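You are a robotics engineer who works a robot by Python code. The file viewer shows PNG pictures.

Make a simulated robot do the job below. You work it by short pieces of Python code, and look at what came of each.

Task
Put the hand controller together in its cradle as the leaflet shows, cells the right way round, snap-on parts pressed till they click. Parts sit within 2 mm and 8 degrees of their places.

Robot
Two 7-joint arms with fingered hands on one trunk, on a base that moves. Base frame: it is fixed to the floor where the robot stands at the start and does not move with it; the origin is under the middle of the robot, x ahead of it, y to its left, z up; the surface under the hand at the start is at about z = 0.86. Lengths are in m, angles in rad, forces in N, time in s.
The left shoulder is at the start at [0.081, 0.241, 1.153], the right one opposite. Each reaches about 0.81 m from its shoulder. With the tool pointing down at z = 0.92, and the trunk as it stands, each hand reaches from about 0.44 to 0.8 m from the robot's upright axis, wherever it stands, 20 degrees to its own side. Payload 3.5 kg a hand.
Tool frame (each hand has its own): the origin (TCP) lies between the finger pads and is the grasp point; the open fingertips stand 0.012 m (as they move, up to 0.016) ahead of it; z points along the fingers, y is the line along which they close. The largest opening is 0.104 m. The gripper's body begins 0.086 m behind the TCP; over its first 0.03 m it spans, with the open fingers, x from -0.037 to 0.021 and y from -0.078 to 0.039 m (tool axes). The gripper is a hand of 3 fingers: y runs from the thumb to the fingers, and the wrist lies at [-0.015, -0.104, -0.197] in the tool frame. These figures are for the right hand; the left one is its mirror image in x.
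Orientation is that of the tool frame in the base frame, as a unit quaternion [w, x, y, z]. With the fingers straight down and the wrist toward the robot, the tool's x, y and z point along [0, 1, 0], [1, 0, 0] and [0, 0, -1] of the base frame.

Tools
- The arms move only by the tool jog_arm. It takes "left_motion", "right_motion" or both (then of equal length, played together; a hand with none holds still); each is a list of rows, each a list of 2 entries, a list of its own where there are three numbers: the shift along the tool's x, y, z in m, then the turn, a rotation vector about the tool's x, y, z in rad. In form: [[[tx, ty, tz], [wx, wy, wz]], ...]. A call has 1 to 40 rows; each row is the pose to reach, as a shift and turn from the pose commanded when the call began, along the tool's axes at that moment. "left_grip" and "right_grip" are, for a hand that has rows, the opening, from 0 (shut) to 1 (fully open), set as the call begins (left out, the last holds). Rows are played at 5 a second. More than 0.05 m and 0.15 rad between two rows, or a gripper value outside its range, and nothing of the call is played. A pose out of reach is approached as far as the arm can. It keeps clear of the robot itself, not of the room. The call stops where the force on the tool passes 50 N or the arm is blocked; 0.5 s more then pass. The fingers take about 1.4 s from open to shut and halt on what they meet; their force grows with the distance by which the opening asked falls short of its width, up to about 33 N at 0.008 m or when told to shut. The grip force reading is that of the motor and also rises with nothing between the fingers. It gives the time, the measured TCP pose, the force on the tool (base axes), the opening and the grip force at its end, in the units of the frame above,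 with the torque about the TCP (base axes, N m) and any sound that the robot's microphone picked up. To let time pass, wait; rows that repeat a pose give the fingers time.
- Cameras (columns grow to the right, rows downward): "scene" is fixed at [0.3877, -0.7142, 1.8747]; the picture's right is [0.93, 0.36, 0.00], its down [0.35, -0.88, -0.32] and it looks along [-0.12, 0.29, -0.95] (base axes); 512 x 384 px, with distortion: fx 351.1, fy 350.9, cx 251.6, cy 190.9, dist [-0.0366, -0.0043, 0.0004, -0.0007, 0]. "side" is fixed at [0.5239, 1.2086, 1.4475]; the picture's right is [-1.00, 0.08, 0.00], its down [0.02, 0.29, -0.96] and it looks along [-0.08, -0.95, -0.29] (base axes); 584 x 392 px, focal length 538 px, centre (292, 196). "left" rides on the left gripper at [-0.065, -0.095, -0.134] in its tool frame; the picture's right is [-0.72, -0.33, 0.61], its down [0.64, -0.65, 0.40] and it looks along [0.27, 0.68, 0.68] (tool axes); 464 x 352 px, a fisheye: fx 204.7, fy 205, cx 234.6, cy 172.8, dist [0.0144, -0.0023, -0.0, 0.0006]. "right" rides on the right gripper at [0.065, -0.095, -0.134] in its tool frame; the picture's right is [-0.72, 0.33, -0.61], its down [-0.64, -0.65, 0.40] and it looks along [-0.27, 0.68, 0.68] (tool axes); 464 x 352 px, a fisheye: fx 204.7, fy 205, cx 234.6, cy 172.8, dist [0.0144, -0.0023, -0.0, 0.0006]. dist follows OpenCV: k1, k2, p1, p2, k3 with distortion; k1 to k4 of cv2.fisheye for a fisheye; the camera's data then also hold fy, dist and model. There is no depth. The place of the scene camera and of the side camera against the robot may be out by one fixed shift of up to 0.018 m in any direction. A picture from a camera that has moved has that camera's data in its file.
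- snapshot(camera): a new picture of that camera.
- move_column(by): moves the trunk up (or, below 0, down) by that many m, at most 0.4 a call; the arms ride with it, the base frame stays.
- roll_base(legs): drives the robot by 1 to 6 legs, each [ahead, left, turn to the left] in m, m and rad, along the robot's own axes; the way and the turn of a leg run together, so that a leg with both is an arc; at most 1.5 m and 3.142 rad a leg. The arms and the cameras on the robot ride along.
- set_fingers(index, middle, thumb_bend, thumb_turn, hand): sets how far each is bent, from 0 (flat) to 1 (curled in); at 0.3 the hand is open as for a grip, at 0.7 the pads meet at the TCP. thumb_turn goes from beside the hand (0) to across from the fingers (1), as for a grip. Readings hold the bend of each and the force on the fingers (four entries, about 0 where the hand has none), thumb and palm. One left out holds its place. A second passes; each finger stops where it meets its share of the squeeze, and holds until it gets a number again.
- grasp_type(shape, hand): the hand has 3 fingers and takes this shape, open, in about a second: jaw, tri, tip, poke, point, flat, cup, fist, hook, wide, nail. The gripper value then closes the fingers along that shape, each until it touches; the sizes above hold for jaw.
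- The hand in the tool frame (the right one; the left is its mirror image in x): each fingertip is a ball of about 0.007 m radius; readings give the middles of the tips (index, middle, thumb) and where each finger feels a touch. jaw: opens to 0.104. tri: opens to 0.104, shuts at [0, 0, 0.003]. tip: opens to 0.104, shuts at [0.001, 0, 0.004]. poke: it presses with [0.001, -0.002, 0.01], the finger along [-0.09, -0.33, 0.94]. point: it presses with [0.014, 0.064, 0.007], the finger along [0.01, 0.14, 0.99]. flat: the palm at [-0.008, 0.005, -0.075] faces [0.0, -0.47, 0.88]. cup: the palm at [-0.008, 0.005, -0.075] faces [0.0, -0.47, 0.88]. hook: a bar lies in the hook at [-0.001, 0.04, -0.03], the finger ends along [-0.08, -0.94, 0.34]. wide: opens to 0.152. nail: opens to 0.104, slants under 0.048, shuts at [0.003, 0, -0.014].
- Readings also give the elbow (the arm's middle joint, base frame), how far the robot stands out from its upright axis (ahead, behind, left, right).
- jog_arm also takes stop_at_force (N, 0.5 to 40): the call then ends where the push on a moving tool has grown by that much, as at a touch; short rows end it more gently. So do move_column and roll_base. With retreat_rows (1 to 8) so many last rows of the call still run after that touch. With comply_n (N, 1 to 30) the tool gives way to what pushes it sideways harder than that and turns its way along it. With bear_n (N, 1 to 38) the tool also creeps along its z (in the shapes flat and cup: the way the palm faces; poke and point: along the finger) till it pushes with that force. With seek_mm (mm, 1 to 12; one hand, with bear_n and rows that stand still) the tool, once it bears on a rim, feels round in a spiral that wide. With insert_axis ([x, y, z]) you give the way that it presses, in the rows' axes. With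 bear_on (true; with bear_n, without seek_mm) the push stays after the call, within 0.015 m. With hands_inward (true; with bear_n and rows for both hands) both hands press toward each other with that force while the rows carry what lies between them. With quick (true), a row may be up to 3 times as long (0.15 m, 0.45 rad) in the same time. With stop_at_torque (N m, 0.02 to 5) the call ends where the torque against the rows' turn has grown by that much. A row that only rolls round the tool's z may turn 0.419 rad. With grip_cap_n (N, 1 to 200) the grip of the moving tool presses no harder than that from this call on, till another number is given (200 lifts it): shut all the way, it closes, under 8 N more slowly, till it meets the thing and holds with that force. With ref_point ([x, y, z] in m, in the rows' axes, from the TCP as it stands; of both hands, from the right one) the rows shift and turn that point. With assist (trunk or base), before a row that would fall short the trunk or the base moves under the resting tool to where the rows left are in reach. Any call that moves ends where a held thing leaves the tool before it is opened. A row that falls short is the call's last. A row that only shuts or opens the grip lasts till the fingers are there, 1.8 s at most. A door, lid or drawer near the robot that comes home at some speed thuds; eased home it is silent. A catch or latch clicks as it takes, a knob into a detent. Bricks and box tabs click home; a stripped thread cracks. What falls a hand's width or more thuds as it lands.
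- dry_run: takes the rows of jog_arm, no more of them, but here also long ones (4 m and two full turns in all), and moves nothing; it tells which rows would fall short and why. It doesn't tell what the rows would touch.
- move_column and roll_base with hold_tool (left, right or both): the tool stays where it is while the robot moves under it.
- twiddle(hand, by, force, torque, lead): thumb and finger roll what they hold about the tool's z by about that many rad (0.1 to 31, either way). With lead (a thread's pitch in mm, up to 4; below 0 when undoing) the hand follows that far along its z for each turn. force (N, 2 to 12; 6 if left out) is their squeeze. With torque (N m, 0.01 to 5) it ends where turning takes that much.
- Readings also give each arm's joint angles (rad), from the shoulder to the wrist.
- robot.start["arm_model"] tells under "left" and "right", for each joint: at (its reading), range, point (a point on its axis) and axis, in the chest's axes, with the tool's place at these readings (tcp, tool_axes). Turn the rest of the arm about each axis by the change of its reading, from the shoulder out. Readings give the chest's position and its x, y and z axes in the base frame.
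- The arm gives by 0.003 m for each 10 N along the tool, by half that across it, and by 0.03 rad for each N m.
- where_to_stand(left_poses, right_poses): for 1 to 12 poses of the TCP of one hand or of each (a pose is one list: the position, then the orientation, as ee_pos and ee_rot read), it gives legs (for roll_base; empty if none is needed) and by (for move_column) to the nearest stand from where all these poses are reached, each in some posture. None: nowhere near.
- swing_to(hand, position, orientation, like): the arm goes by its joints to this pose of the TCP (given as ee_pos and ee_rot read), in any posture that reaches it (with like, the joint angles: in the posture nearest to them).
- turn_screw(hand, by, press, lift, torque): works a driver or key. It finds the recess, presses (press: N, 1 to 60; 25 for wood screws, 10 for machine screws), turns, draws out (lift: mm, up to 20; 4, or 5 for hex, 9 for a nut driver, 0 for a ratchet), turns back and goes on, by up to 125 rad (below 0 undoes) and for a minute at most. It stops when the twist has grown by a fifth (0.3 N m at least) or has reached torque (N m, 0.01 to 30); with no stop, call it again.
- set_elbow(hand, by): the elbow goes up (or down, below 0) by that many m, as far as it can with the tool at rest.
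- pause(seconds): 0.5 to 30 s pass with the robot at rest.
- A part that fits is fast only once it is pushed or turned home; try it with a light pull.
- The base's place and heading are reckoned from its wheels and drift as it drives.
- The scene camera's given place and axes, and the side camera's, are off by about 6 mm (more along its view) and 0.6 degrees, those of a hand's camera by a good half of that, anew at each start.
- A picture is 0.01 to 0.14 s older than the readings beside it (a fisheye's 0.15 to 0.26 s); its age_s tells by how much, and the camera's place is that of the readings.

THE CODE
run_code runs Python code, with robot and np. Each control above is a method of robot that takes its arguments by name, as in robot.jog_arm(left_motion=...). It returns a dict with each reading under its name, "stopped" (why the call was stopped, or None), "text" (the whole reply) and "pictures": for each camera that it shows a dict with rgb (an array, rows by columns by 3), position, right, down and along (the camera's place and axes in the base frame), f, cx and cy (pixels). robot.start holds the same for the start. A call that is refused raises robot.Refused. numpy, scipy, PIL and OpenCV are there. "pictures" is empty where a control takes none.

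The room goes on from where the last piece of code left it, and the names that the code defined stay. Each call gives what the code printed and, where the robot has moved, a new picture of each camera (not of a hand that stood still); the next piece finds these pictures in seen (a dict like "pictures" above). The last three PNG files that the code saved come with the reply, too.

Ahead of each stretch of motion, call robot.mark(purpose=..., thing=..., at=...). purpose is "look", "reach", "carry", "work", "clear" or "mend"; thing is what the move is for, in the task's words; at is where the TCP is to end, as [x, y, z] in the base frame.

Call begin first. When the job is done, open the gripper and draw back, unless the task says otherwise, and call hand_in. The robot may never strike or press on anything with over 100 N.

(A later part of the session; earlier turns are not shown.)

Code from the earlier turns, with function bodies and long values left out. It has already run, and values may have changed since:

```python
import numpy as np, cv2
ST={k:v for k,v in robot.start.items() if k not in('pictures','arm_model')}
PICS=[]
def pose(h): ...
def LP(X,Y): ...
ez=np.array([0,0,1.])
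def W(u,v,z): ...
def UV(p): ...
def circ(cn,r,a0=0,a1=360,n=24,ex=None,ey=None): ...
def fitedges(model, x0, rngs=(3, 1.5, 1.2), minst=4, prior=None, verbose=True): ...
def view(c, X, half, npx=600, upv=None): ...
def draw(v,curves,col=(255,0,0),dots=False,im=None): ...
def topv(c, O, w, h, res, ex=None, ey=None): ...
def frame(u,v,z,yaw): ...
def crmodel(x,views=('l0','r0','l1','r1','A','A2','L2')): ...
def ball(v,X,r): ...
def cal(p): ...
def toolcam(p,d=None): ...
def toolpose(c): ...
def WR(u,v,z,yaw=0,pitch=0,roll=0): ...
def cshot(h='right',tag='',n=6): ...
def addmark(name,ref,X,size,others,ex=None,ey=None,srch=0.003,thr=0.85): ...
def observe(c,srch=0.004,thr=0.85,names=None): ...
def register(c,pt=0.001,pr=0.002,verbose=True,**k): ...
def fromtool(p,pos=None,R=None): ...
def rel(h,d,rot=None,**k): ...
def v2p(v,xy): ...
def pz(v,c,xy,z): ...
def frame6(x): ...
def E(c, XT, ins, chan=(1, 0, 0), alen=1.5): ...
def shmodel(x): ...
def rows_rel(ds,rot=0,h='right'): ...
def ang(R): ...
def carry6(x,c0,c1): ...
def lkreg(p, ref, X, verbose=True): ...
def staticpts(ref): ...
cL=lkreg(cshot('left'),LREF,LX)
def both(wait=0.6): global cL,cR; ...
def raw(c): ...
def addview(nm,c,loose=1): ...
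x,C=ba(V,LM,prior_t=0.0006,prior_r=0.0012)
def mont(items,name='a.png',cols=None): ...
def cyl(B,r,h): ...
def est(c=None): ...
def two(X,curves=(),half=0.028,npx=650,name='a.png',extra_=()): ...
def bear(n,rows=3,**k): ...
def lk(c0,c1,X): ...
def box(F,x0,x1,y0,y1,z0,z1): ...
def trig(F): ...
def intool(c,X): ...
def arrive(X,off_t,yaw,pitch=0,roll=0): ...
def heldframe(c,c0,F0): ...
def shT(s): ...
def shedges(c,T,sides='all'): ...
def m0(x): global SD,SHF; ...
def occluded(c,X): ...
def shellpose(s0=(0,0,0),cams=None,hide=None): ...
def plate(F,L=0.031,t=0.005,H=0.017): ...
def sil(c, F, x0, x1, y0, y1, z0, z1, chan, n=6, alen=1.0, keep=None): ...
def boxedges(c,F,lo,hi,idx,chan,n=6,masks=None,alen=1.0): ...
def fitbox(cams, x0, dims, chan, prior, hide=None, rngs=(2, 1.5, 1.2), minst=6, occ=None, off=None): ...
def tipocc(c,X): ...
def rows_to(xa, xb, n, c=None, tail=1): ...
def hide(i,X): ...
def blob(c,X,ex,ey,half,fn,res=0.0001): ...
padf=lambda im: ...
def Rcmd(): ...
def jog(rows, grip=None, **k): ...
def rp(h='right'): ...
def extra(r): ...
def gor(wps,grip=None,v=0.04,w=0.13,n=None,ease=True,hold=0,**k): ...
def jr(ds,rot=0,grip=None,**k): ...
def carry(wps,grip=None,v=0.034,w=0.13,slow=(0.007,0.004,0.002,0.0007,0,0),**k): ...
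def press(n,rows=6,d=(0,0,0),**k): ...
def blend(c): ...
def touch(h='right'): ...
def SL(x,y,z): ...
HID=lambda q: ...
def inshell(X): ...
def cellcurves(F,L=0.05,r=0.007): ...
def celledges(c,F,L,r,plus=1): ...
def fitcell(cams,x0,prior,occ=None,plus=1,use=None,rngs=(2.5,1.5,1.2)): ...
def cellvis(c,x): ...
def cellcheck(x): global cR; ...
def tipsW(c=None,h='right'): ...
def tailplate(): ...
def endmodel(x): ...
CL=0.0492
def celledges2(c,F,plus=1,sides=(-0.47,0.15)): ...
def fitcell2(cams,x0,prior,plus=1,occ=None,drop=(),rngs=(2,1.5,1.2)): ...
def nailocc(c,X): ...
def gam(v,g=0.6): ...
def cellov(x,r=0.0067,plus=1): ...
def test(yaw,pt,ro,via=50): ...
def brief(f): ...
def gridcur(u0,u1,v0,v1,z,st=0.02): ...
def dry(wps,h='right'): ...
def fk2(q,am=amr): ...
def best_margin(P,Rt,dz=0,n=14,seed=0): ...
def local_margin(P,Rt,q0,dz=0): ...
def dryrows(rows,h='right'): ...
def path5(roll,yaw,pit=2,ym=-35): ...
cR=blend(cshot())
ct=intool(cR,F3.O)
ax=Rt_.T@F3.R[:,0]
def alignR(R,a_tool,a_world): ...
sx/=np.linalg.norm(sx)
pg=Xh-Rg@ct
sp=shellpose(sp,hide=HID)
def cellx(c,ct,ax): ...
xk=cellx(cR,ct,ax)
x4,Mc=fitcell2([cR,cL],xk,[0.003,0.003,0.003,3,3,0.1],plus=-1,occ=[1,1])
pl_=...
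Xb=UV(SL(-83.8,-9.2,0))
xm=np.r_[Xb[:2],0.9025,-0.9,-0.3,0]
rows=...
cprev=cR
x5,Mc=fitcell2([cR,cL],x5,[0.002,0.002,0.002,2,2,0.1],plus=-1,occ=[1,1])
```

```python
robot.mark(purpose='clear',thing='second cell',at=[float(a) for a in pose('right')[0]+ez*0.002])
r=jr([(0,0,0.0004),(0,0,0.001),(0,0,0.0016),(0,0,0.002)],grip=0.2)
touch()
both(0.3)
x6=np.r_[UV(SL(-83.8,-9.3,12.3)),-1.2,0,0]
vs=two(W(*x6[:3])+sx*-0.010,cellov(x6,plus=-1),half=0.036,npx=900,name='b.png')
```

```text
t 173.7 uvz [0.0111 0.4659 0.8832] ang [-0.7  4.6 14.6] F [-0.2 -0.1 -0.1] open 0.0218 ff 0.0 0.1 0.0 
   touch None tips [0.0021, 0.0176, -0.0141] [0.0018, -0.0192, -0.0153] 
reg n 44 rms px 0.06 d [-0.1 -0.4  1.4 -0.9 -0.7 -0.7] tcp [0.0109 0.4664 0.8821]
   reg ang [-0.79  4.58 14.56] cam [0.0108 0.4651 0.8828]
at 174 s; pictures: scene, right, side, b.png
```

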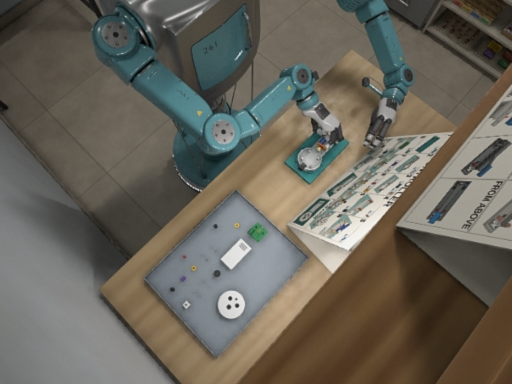

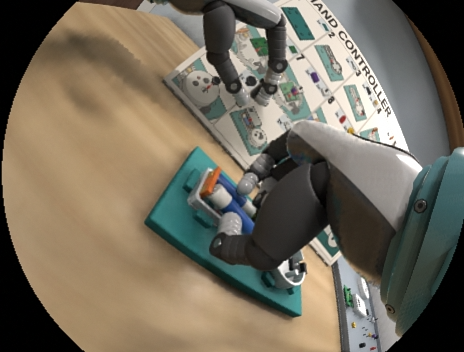

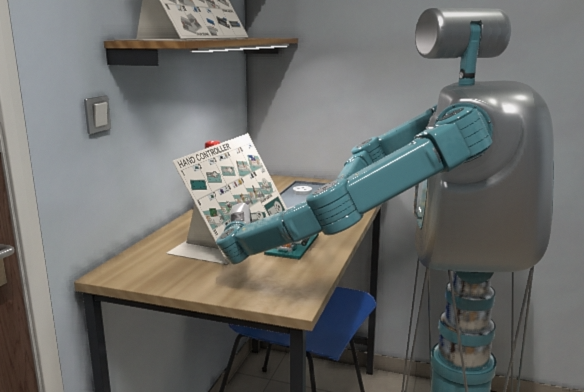

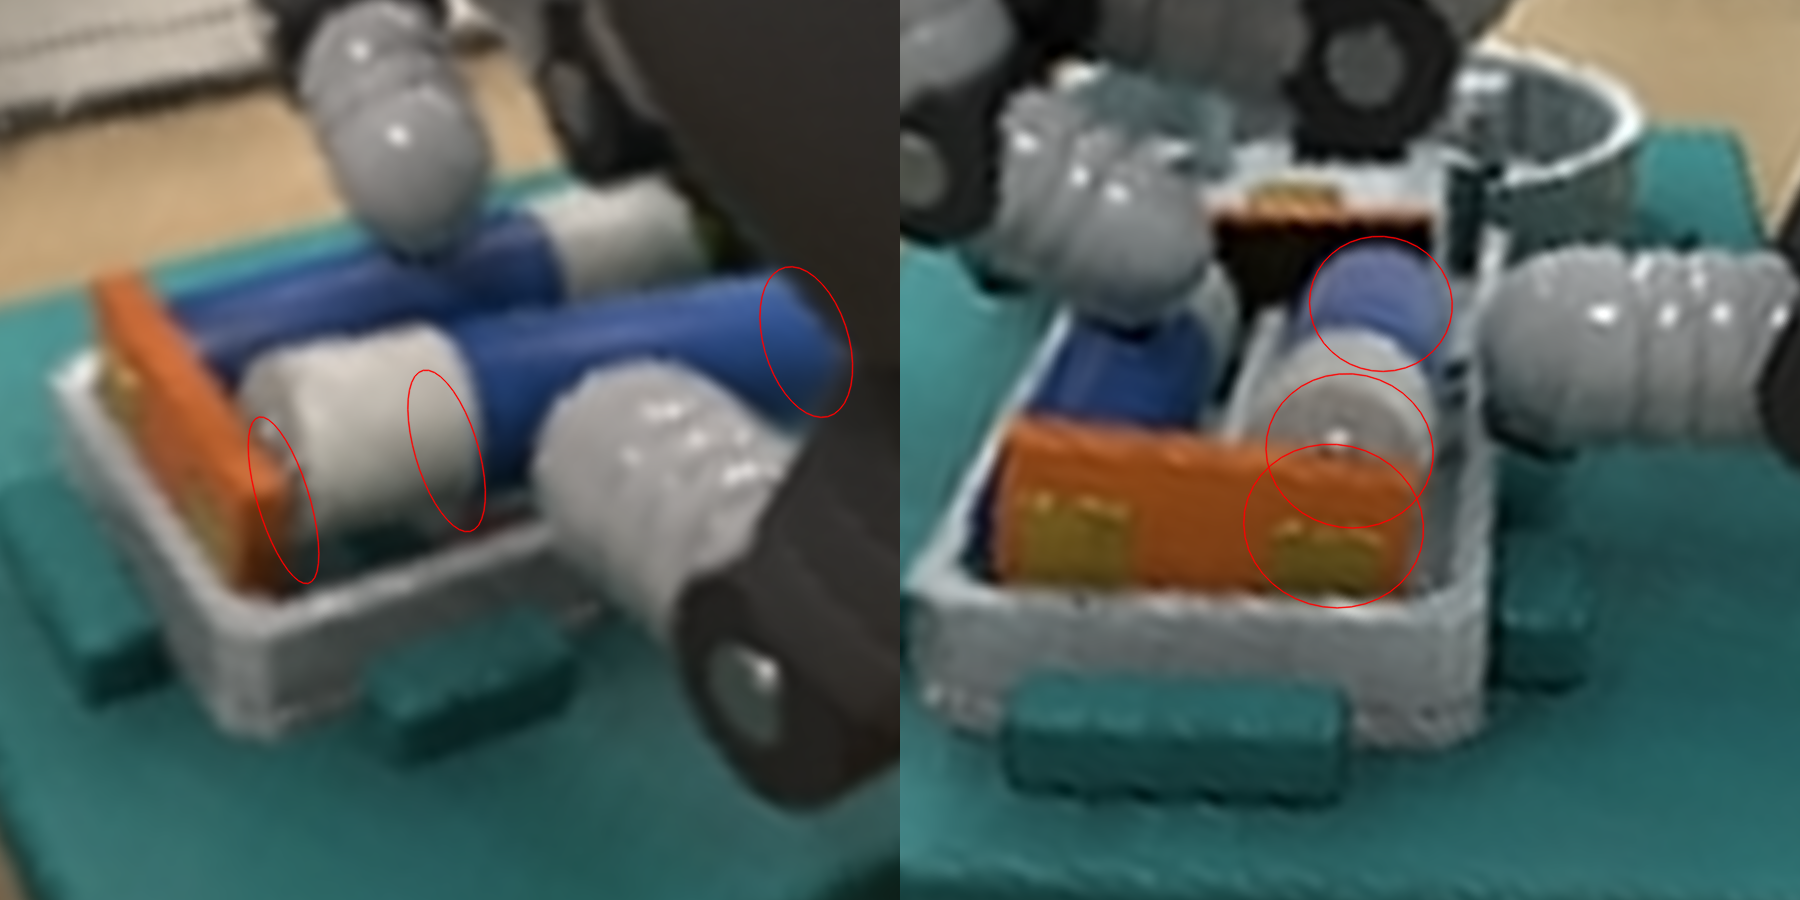

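```python
x6=np.r_[UV(SL(-83.8,-9.3,16)),-1.2,8,0]
x6,Mc=fitcell2([cR,cL],x6,[0.003,0.003,0.003,3,5,0.1],plus=-1,occ=[1,1],rngs=(3,2,1.2))
F6=frame6(x6)
print(inshell(W(*x6[:3])),x6[3:5],'plus end',inshell(F6(-CL/2,0,0)),'minus end',inshell(F6(CL/2,0,0)))
vs=two(F6(-0.022,0,0),[],half=0.016,npx=900,name='a.png')
vs=two(W(*x6[:3])+sx*-0.0,cellov(x6,plus=-1)+pl_,half=0.036,npx=900,name='b.png')
```

```text
fit [ 0.0108  0.4625  0.8886 -0.4587  6.2929  0.0001] n 44 rms px 0.39
[-84.4231  -9.1039  14.9234] [-0.4587  6.2929] plus end [-108.8723   -9.4543   17.6198] minus end [-59.9738  -8.7535  12.2271]
at 174 s; pictures: a.png, b.png
```

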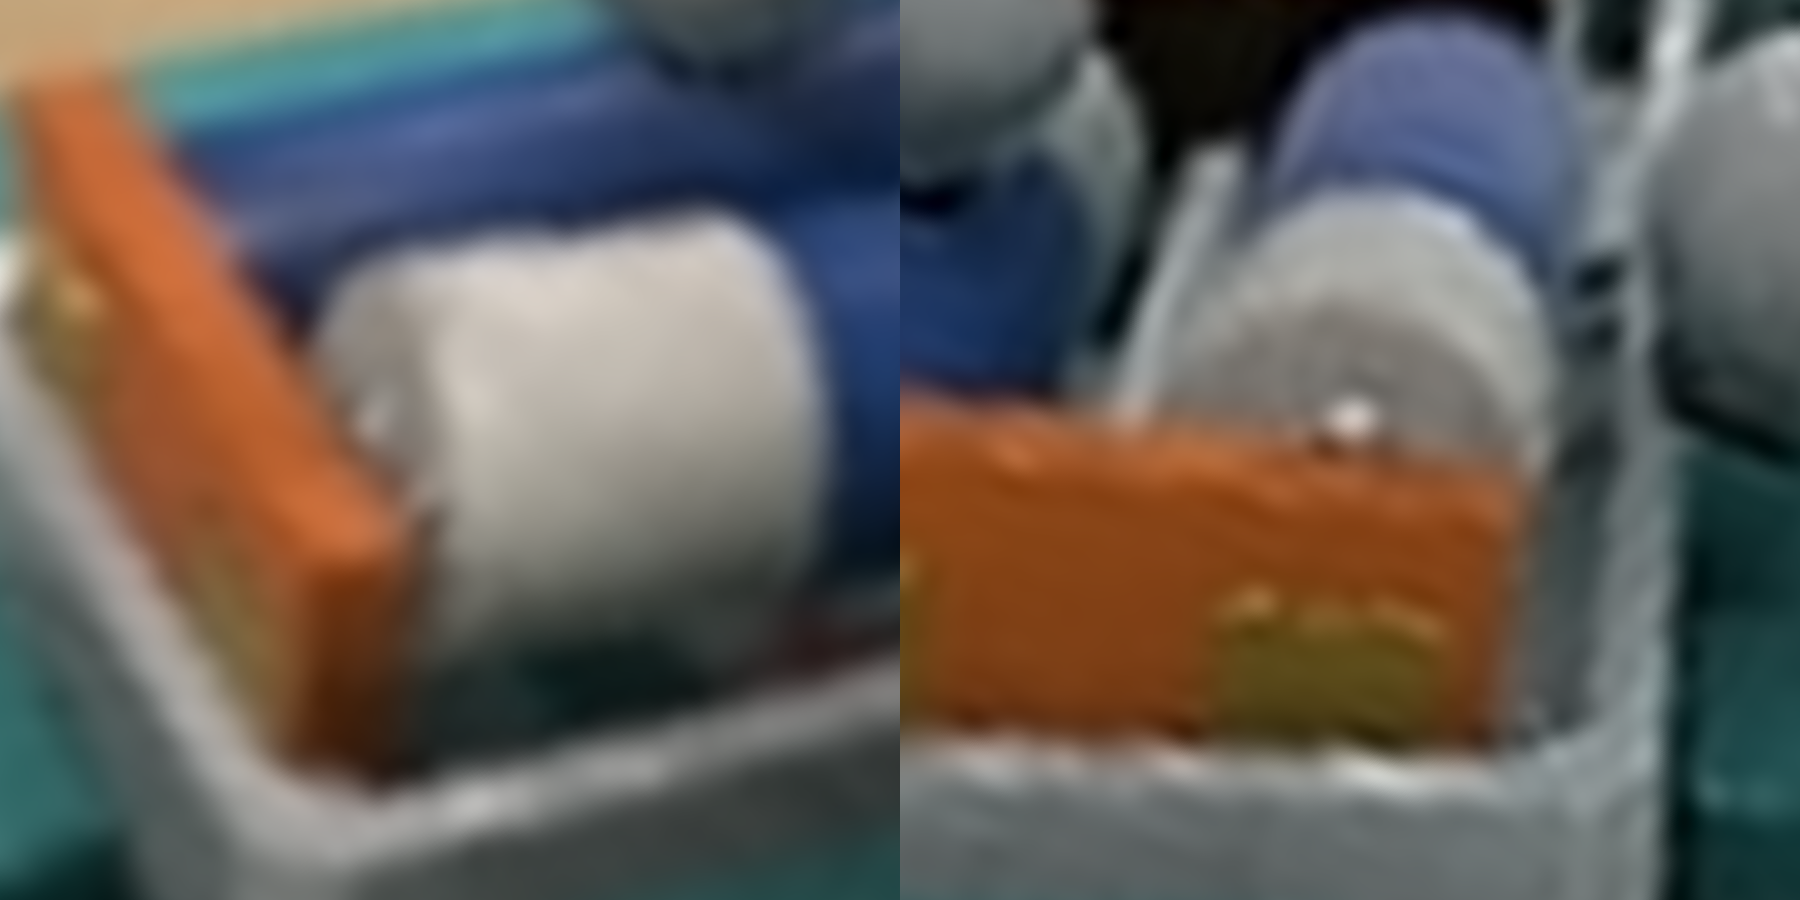

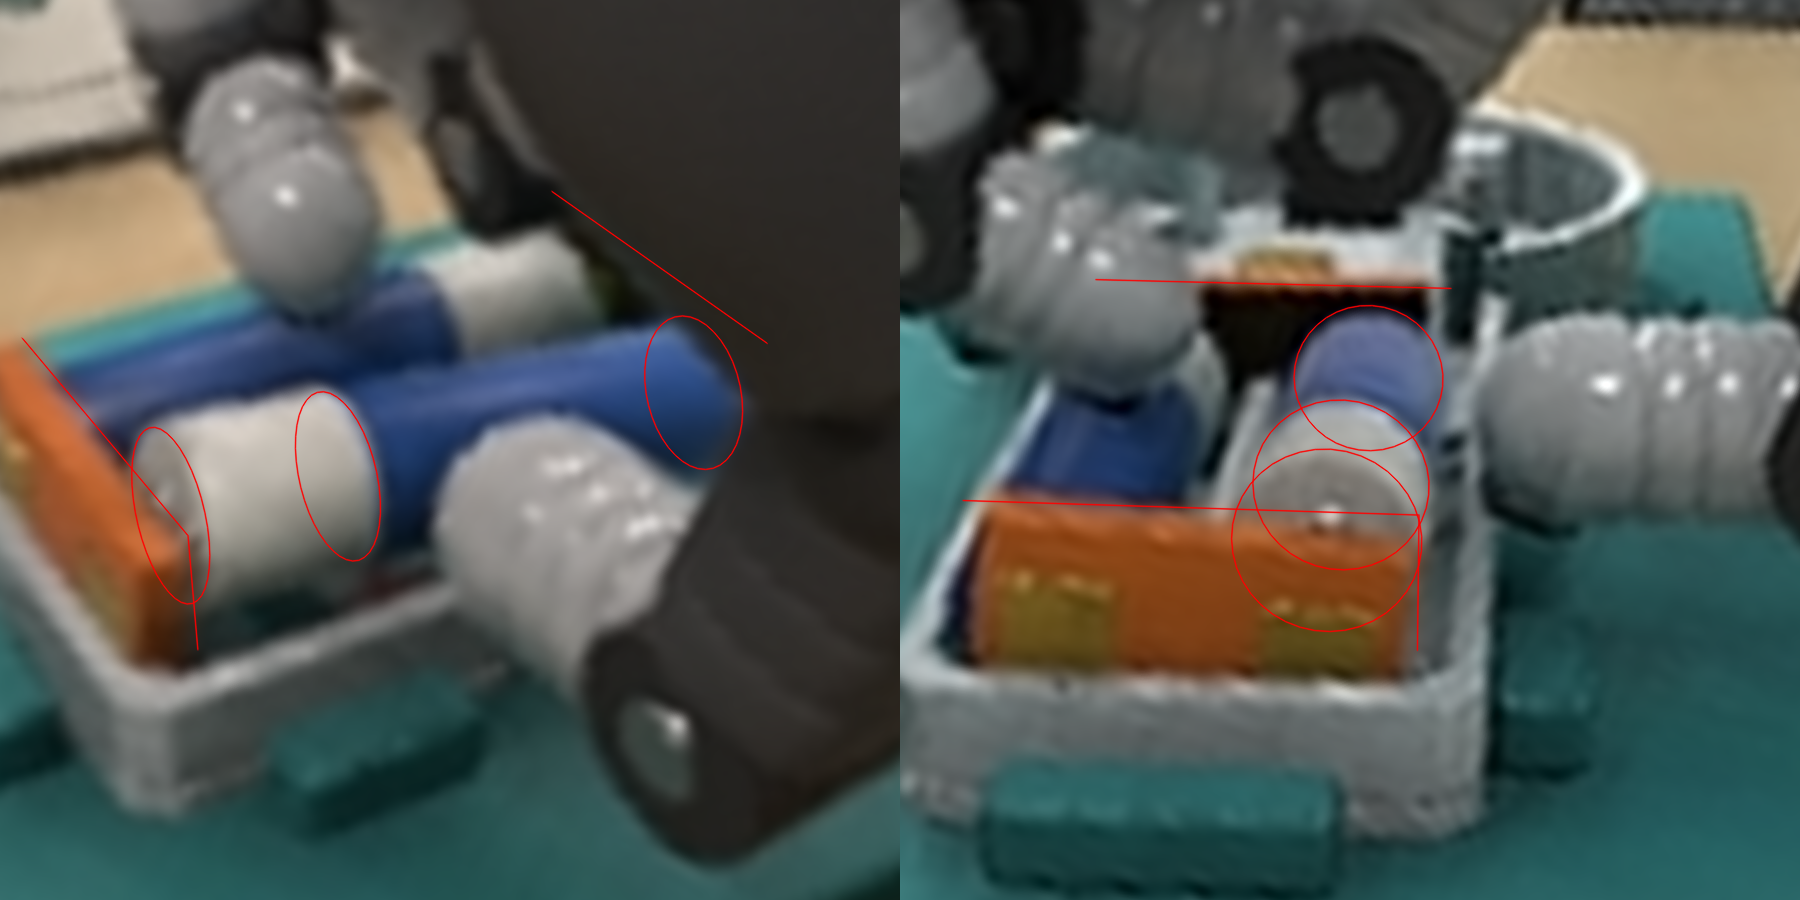

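```python
est()
TM=np.array([0.0025,-0.001,-0.0165])
pa,Ra=arrive(SL(-96.5,0,35.5),TM,-1.2,2,0)
p0,R0=pose('right')
robot.mark(purpose='reach',thing='cells',at=[float(a) for a in pa])
r=gor([(p0+ez*0.008+W(-0.001,0,0),R0),(pa,Ra)],v=0.006,w=0.07,hold=0)
r=jr([(0,0,0),(0,0,0)],grip=0.04)
both(0)
print([inshell(t).round(1) for t in tipsW(cR)])
vs=two(SL(-96,0,22),cellov(x6,plus=-1)+[ball(cL,t,0.007) for t in tipsW(cR)[[0,2]]],half=0.036,npx=900,name='b.png')
```

```text
t 175.8 uvz [0.0004 0.4733 0.8937] ang [-1.6  0.   2.1] F [-0.6  0.9 -0.6] open 0.0218 ff 0.1 0.0 0.1 
t 177.6 uvz [0.0005 0.4733 0.8937] ang [-1.6 -0.1  1.9] F [ 0.5  0.  -0.1] open 0.0049 ff 0.0 0.0 0.0 
reg n 50 rms px 0.11 d [-1.  -0.3  0.2 -1.7 -0.9  0.5] tcp [0.0007 0.474  0.8937]
   reg ang [-1.48 -0.24  1.93] cam [0.0016 0.4743 0.8945]
[array([-98.5,  11.2,  36.3]), array([-85.5,  -3.4,  69.3]), array([-97.9,  -7.5,  36.5])]
at 178 s; pictures: scene, right, side, b.png
```

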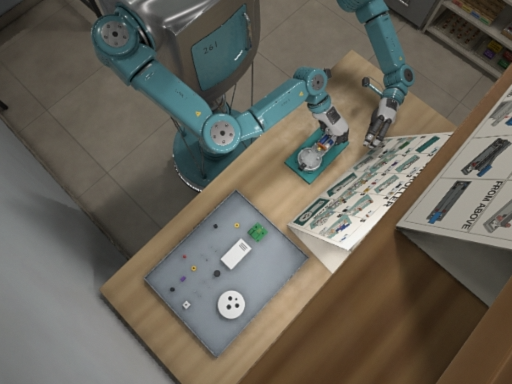

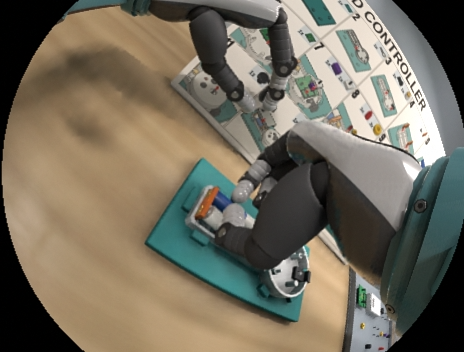

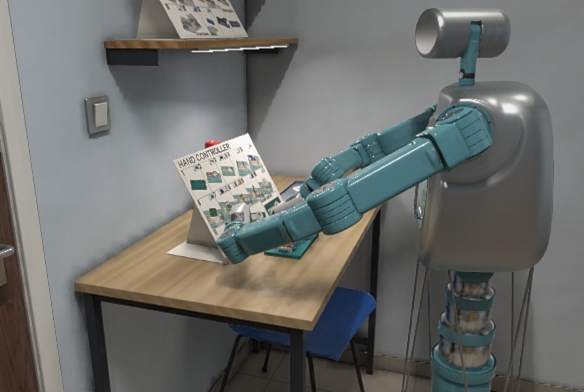

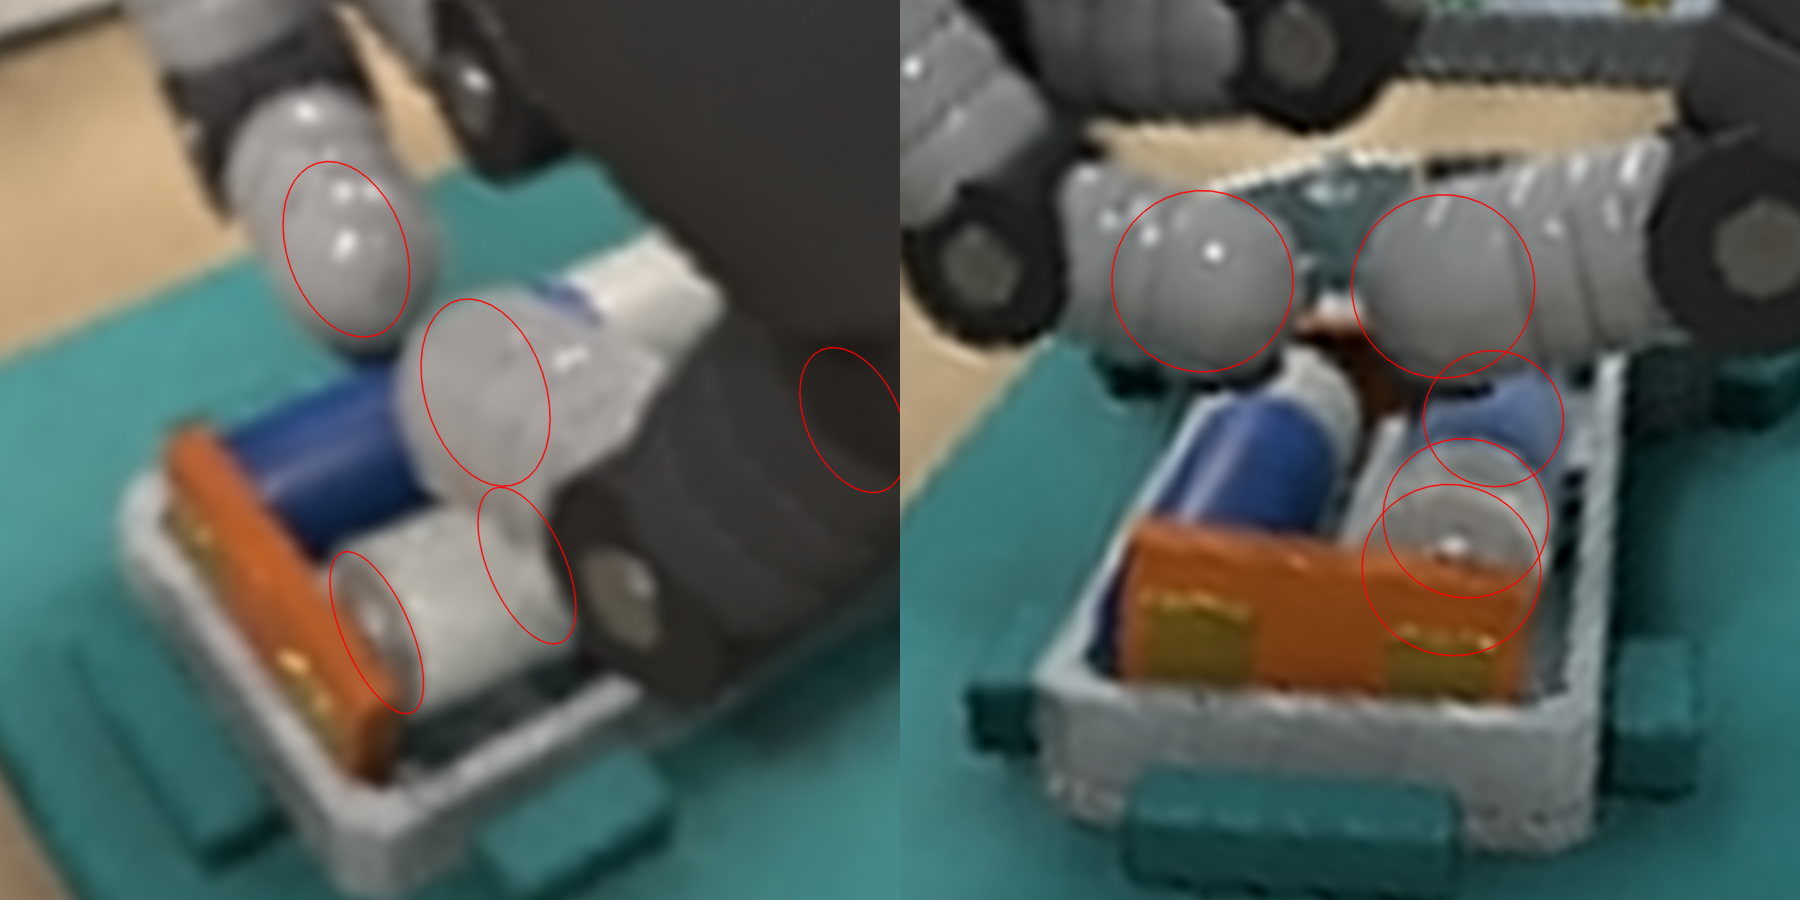

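```python
est()
robot.mark(purpose='work',thing='cells',at=[float(a) for a in pose('right')[0]-ez*0.010])
r=jr([(0,-0.001,-0.002),(0,-0.0018,-0.004)])
r=jr([(0,0,0),(0,0,0),(0.0004,0,0),(0.0008,0,0),(0.0012,0,0),(0.0015,0,0),(0.0015,0,0),(0.0015,0,0)],bear_n=3)
touch()
both(0)
print([inshell(t).round(1) for t in tipsW(cR)])
x7=np.r_[UV(SL(-83.8,-9.3,12.3)),-1.2,0,0]
vs=two(SL(-100,0,18),cellov(x7,plus=-1)+pl_,half=0.03,npx=900,name='b.png')
```

```text
t 178.2 uvz [0.0011 0.471  0.8909] ang [-1.6 -0.1  1.9] F [-0.6 -0.4 -0.5] open 0.0048 ff 0.0 0.0 0.0 
t 180.3 uvz [0.0006 0.4722 0.889 ] ang [-1.6 -0.2  1.9] F [0.2 0.4 3.4] open 0.0047 ff 0.0 0.0 3.4 
   touch [None, None, [0.0061, -0.0095, -0.0072]] tips [0.0036, 0.0103, -0.0132] [0.002, -0.009, -0.0153] 
reg n 51 rms px 0.09 d [-0.3 -0.5  0.5 -0.9 -1.  -1.1] tcp [0.0022 0.4719 0.8877]
   reg ang [-1.49 -0.29  1.96] cam [0.0027 0.4715 0.8881]
[array([-96.7,   9.8,  29.6]), array([-84.8,  -5.5,  63. ]), array([-95.1,  -9.5,  31. ])]
at 181 s; pictures: scene, right, side, b.png
```

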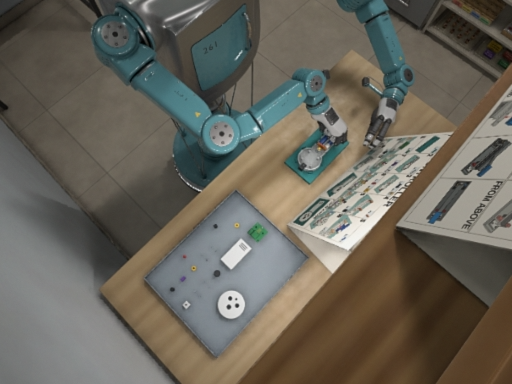

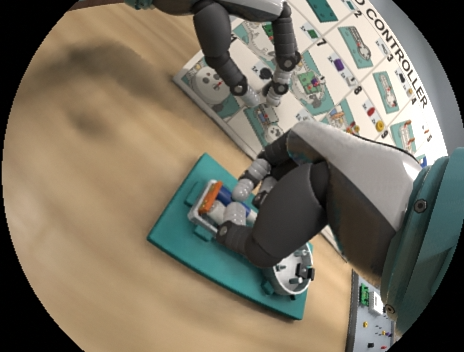

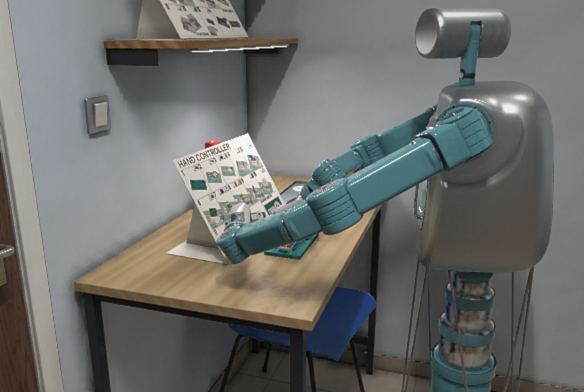

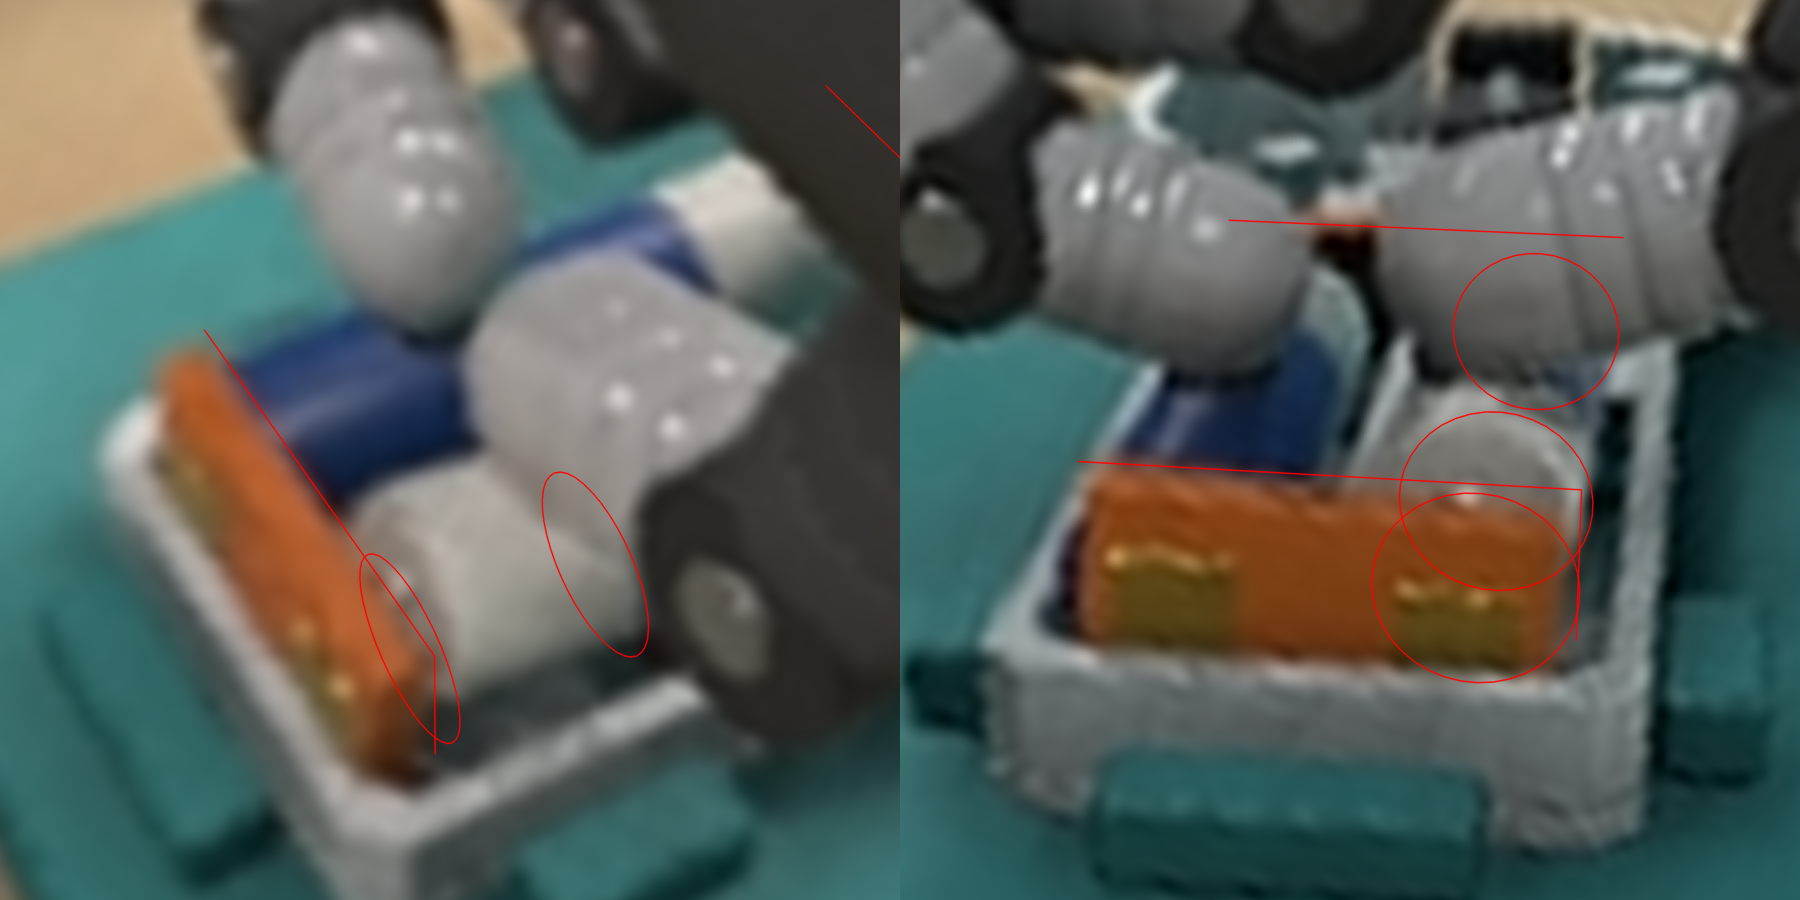

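```python
x8,Mc=fitcell2([cR,cL],x6,[0.003,0.003,0.003,3,5,0.1],plus=-1,occ=[1,1],rngs=(3,2,1.2))
F8=frame6(x8)
print(inshell(W(*x8[:3])),x8[3:5],'plus end',inshell(F8(-CL/2,0,0)),'minus end',inshell(F8(CL/2,0,0)))
sp2=shellpose(sp,hide=HID);print(sp2)
vs=two(SL(-109,-5,16),[],half=0.018,npx=900,name='a.png')
# leaflet, step 4 and 5
print(brief(LP)[:400])
```

```text
fit [ 0.0106  0.4622  0.8876 -0.3518  5.9553  0.0001] n 11 rms px 0.12
[-84.6589  -9.4641  13.9308] [-0.3518  5.9553] plus end [-109.123    -9.8608   16.483 ] minus end [-60.1949  -9.0675  11.3785]
fit [ 0.0004  0.0002 -0.2433] n 25 rms px 0.20
[ 0.0004  0.0002 -0.2433]
LC lx X 575 - * 0.0004 * + lu Y 425 - * 0.0004 * - RET;
at 181 s; pictures: a.png
```

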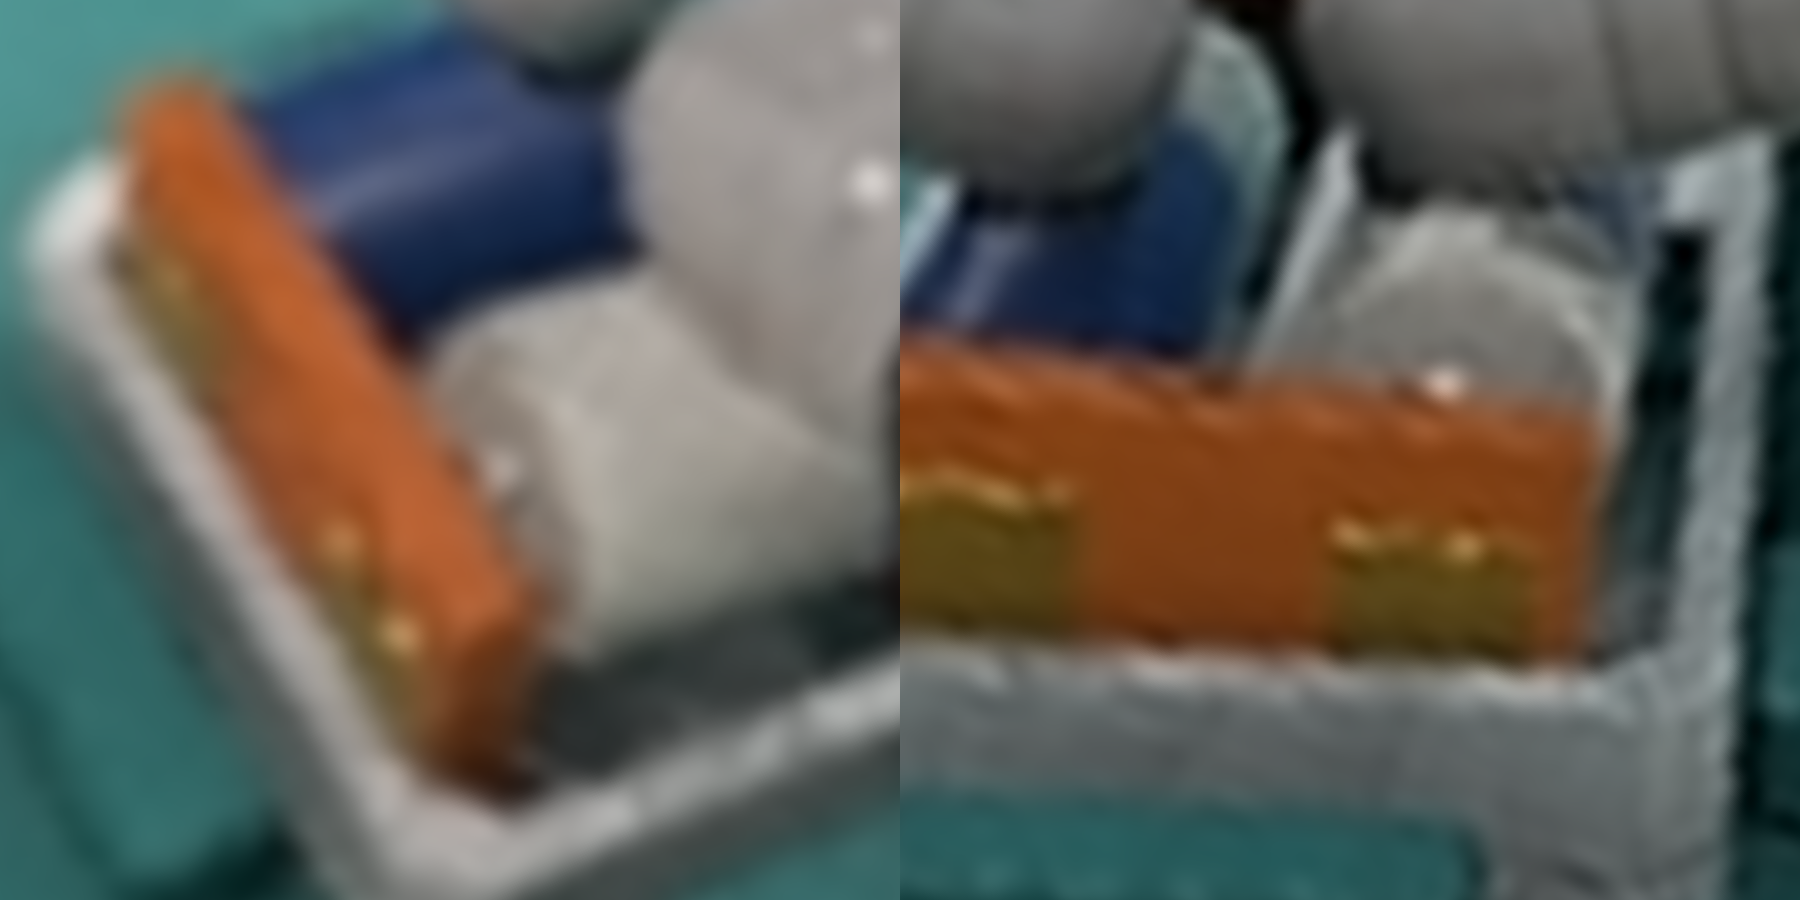

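```python
for k in ['Br','R2','R3','R8','L8','Rs','Ls','Rp','R7']:
    print(k,UV(C[k]['position']),C[k]['st']['t'])
print(len(PICS),[ (i,p_['cam'],round(p_['st']['t'],1)) for i,p_ in enumerate(PICS) if p_['cam']=='right'])
```

```text
Br [0.4057 0.3758 1.1174] 8.9
R2 [0.3435 0.4963 1.0559] 12.5
R3 [0.3365 0.523  1.0238] 14.0
R8 [-0.0121  0.38    1.028 ] 24.3
L8 [-0.1691  0.452   0.9594] 24.3
Rs [0.104  0.3924 1.0569] 32.9
Ls [-0.169   0.4521  0.9596] 32.9
Rp [-0.0162  0.3811  1.021 ] 26.6
R7 [0.3366 0.5179 1.0087] 20.2
115 [(1, 'right', 0.0), (5, 'right', 3.4), (9, 'right', 5.9), (11, 'right', 8.9), (12, 'right', 12.5), (14, 'right', 14.0), (15, 'right', 15.7), (16, 'right', 17.2), (17, 'right', 18.8), (18, 'right', 20.2), (19, 'right', 24.3), (21, 'right', 25.5), (23, 'right', 25.5), (25, 'right', 26.1), (27, 'right', 26.6), (29, 'right', 26.6), (31, 'right', 28.2), (33, 'right', 32.9), (35, 'right', 35.5), (36, 'right', 38.6), (37, 'right', 41.7), (39, 'right', 43.4), (41, 'right', 45.0), (43, 'right', 45.9), (45, 'right', 46.8), (47, 'right', 52.8), (49, 'right', 55.5), (50, 'right', 59.2), (52, 'right', 61.4), (54, 'right', 62.6), (56, 'right', 65.4), (58, 'right', 70.4), (60, 'right', 76.3), (62, 'right', 77.8), (63, 'right', 79.4), (64, 'right', 84.7), (66, 'right', 84.7), (68, 'right', 86.2), (70, 'right', 87.4), (72, 'right', 89.7), (74, 'right', 93.9), (76, 'right', 98.2), (77, 'right', 101.0), (78, 'right', 106.5), (80, 'right', 108.4), (82, 'right', 114.8), (84, 'right', 119.2), (85, 'right', 121.9), (86, 'right', 122.9), (88, 'right', 122.9), (89, 'right', 126.0), (90, 'right', 128.2), (91, 'right', 129.8), (92, 'right', 131.8), (93, 'right', 134.2), (94, 'right', 138.4), (95, 'right', 139.8), (96, 'right', 145.1), (98, 'right', 147.1), (100, 'right', 150.1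), (102, 'right', 157.2), (103, 'right', 160.3), (104, 'right', 162.7), (105, 'right', 170.1), (107, 'right', 172.0), (109, 'right', 173.7), (111, 'right', 177.6), (113, 'right', 180.3)]
at 181 s; pictures: none, as the robot has not moved
```

```python
its=[]
for i in (33,47,64,70,72,74):
    c_=register(cal(PICS[i]),verbose=False)
    v=view(c_,SL(-100,0,6),0.026,640)
    its.append(gam(v,1.0))
mont(its,'a.png',cols=3)
its=[]
for i in (80,96,105):
    c_=register(cal(PICS[i]),verbose=False)
    its.append(gam(view(c_,SL(-98,0,8),0.028,640),0.8))
for k in ('R3','R7','Br'):
    c_=C[k]
    X_=W(0.372,0.576,0.872) if k!='Br' else W(0.372,0.576,0.872)
    its.append(gam(view(c_,X_,0.035,640),1.6))
mont(its,'b.png',cols=3)
```

```text
at 181 s; pictures: a.png, b.png
```

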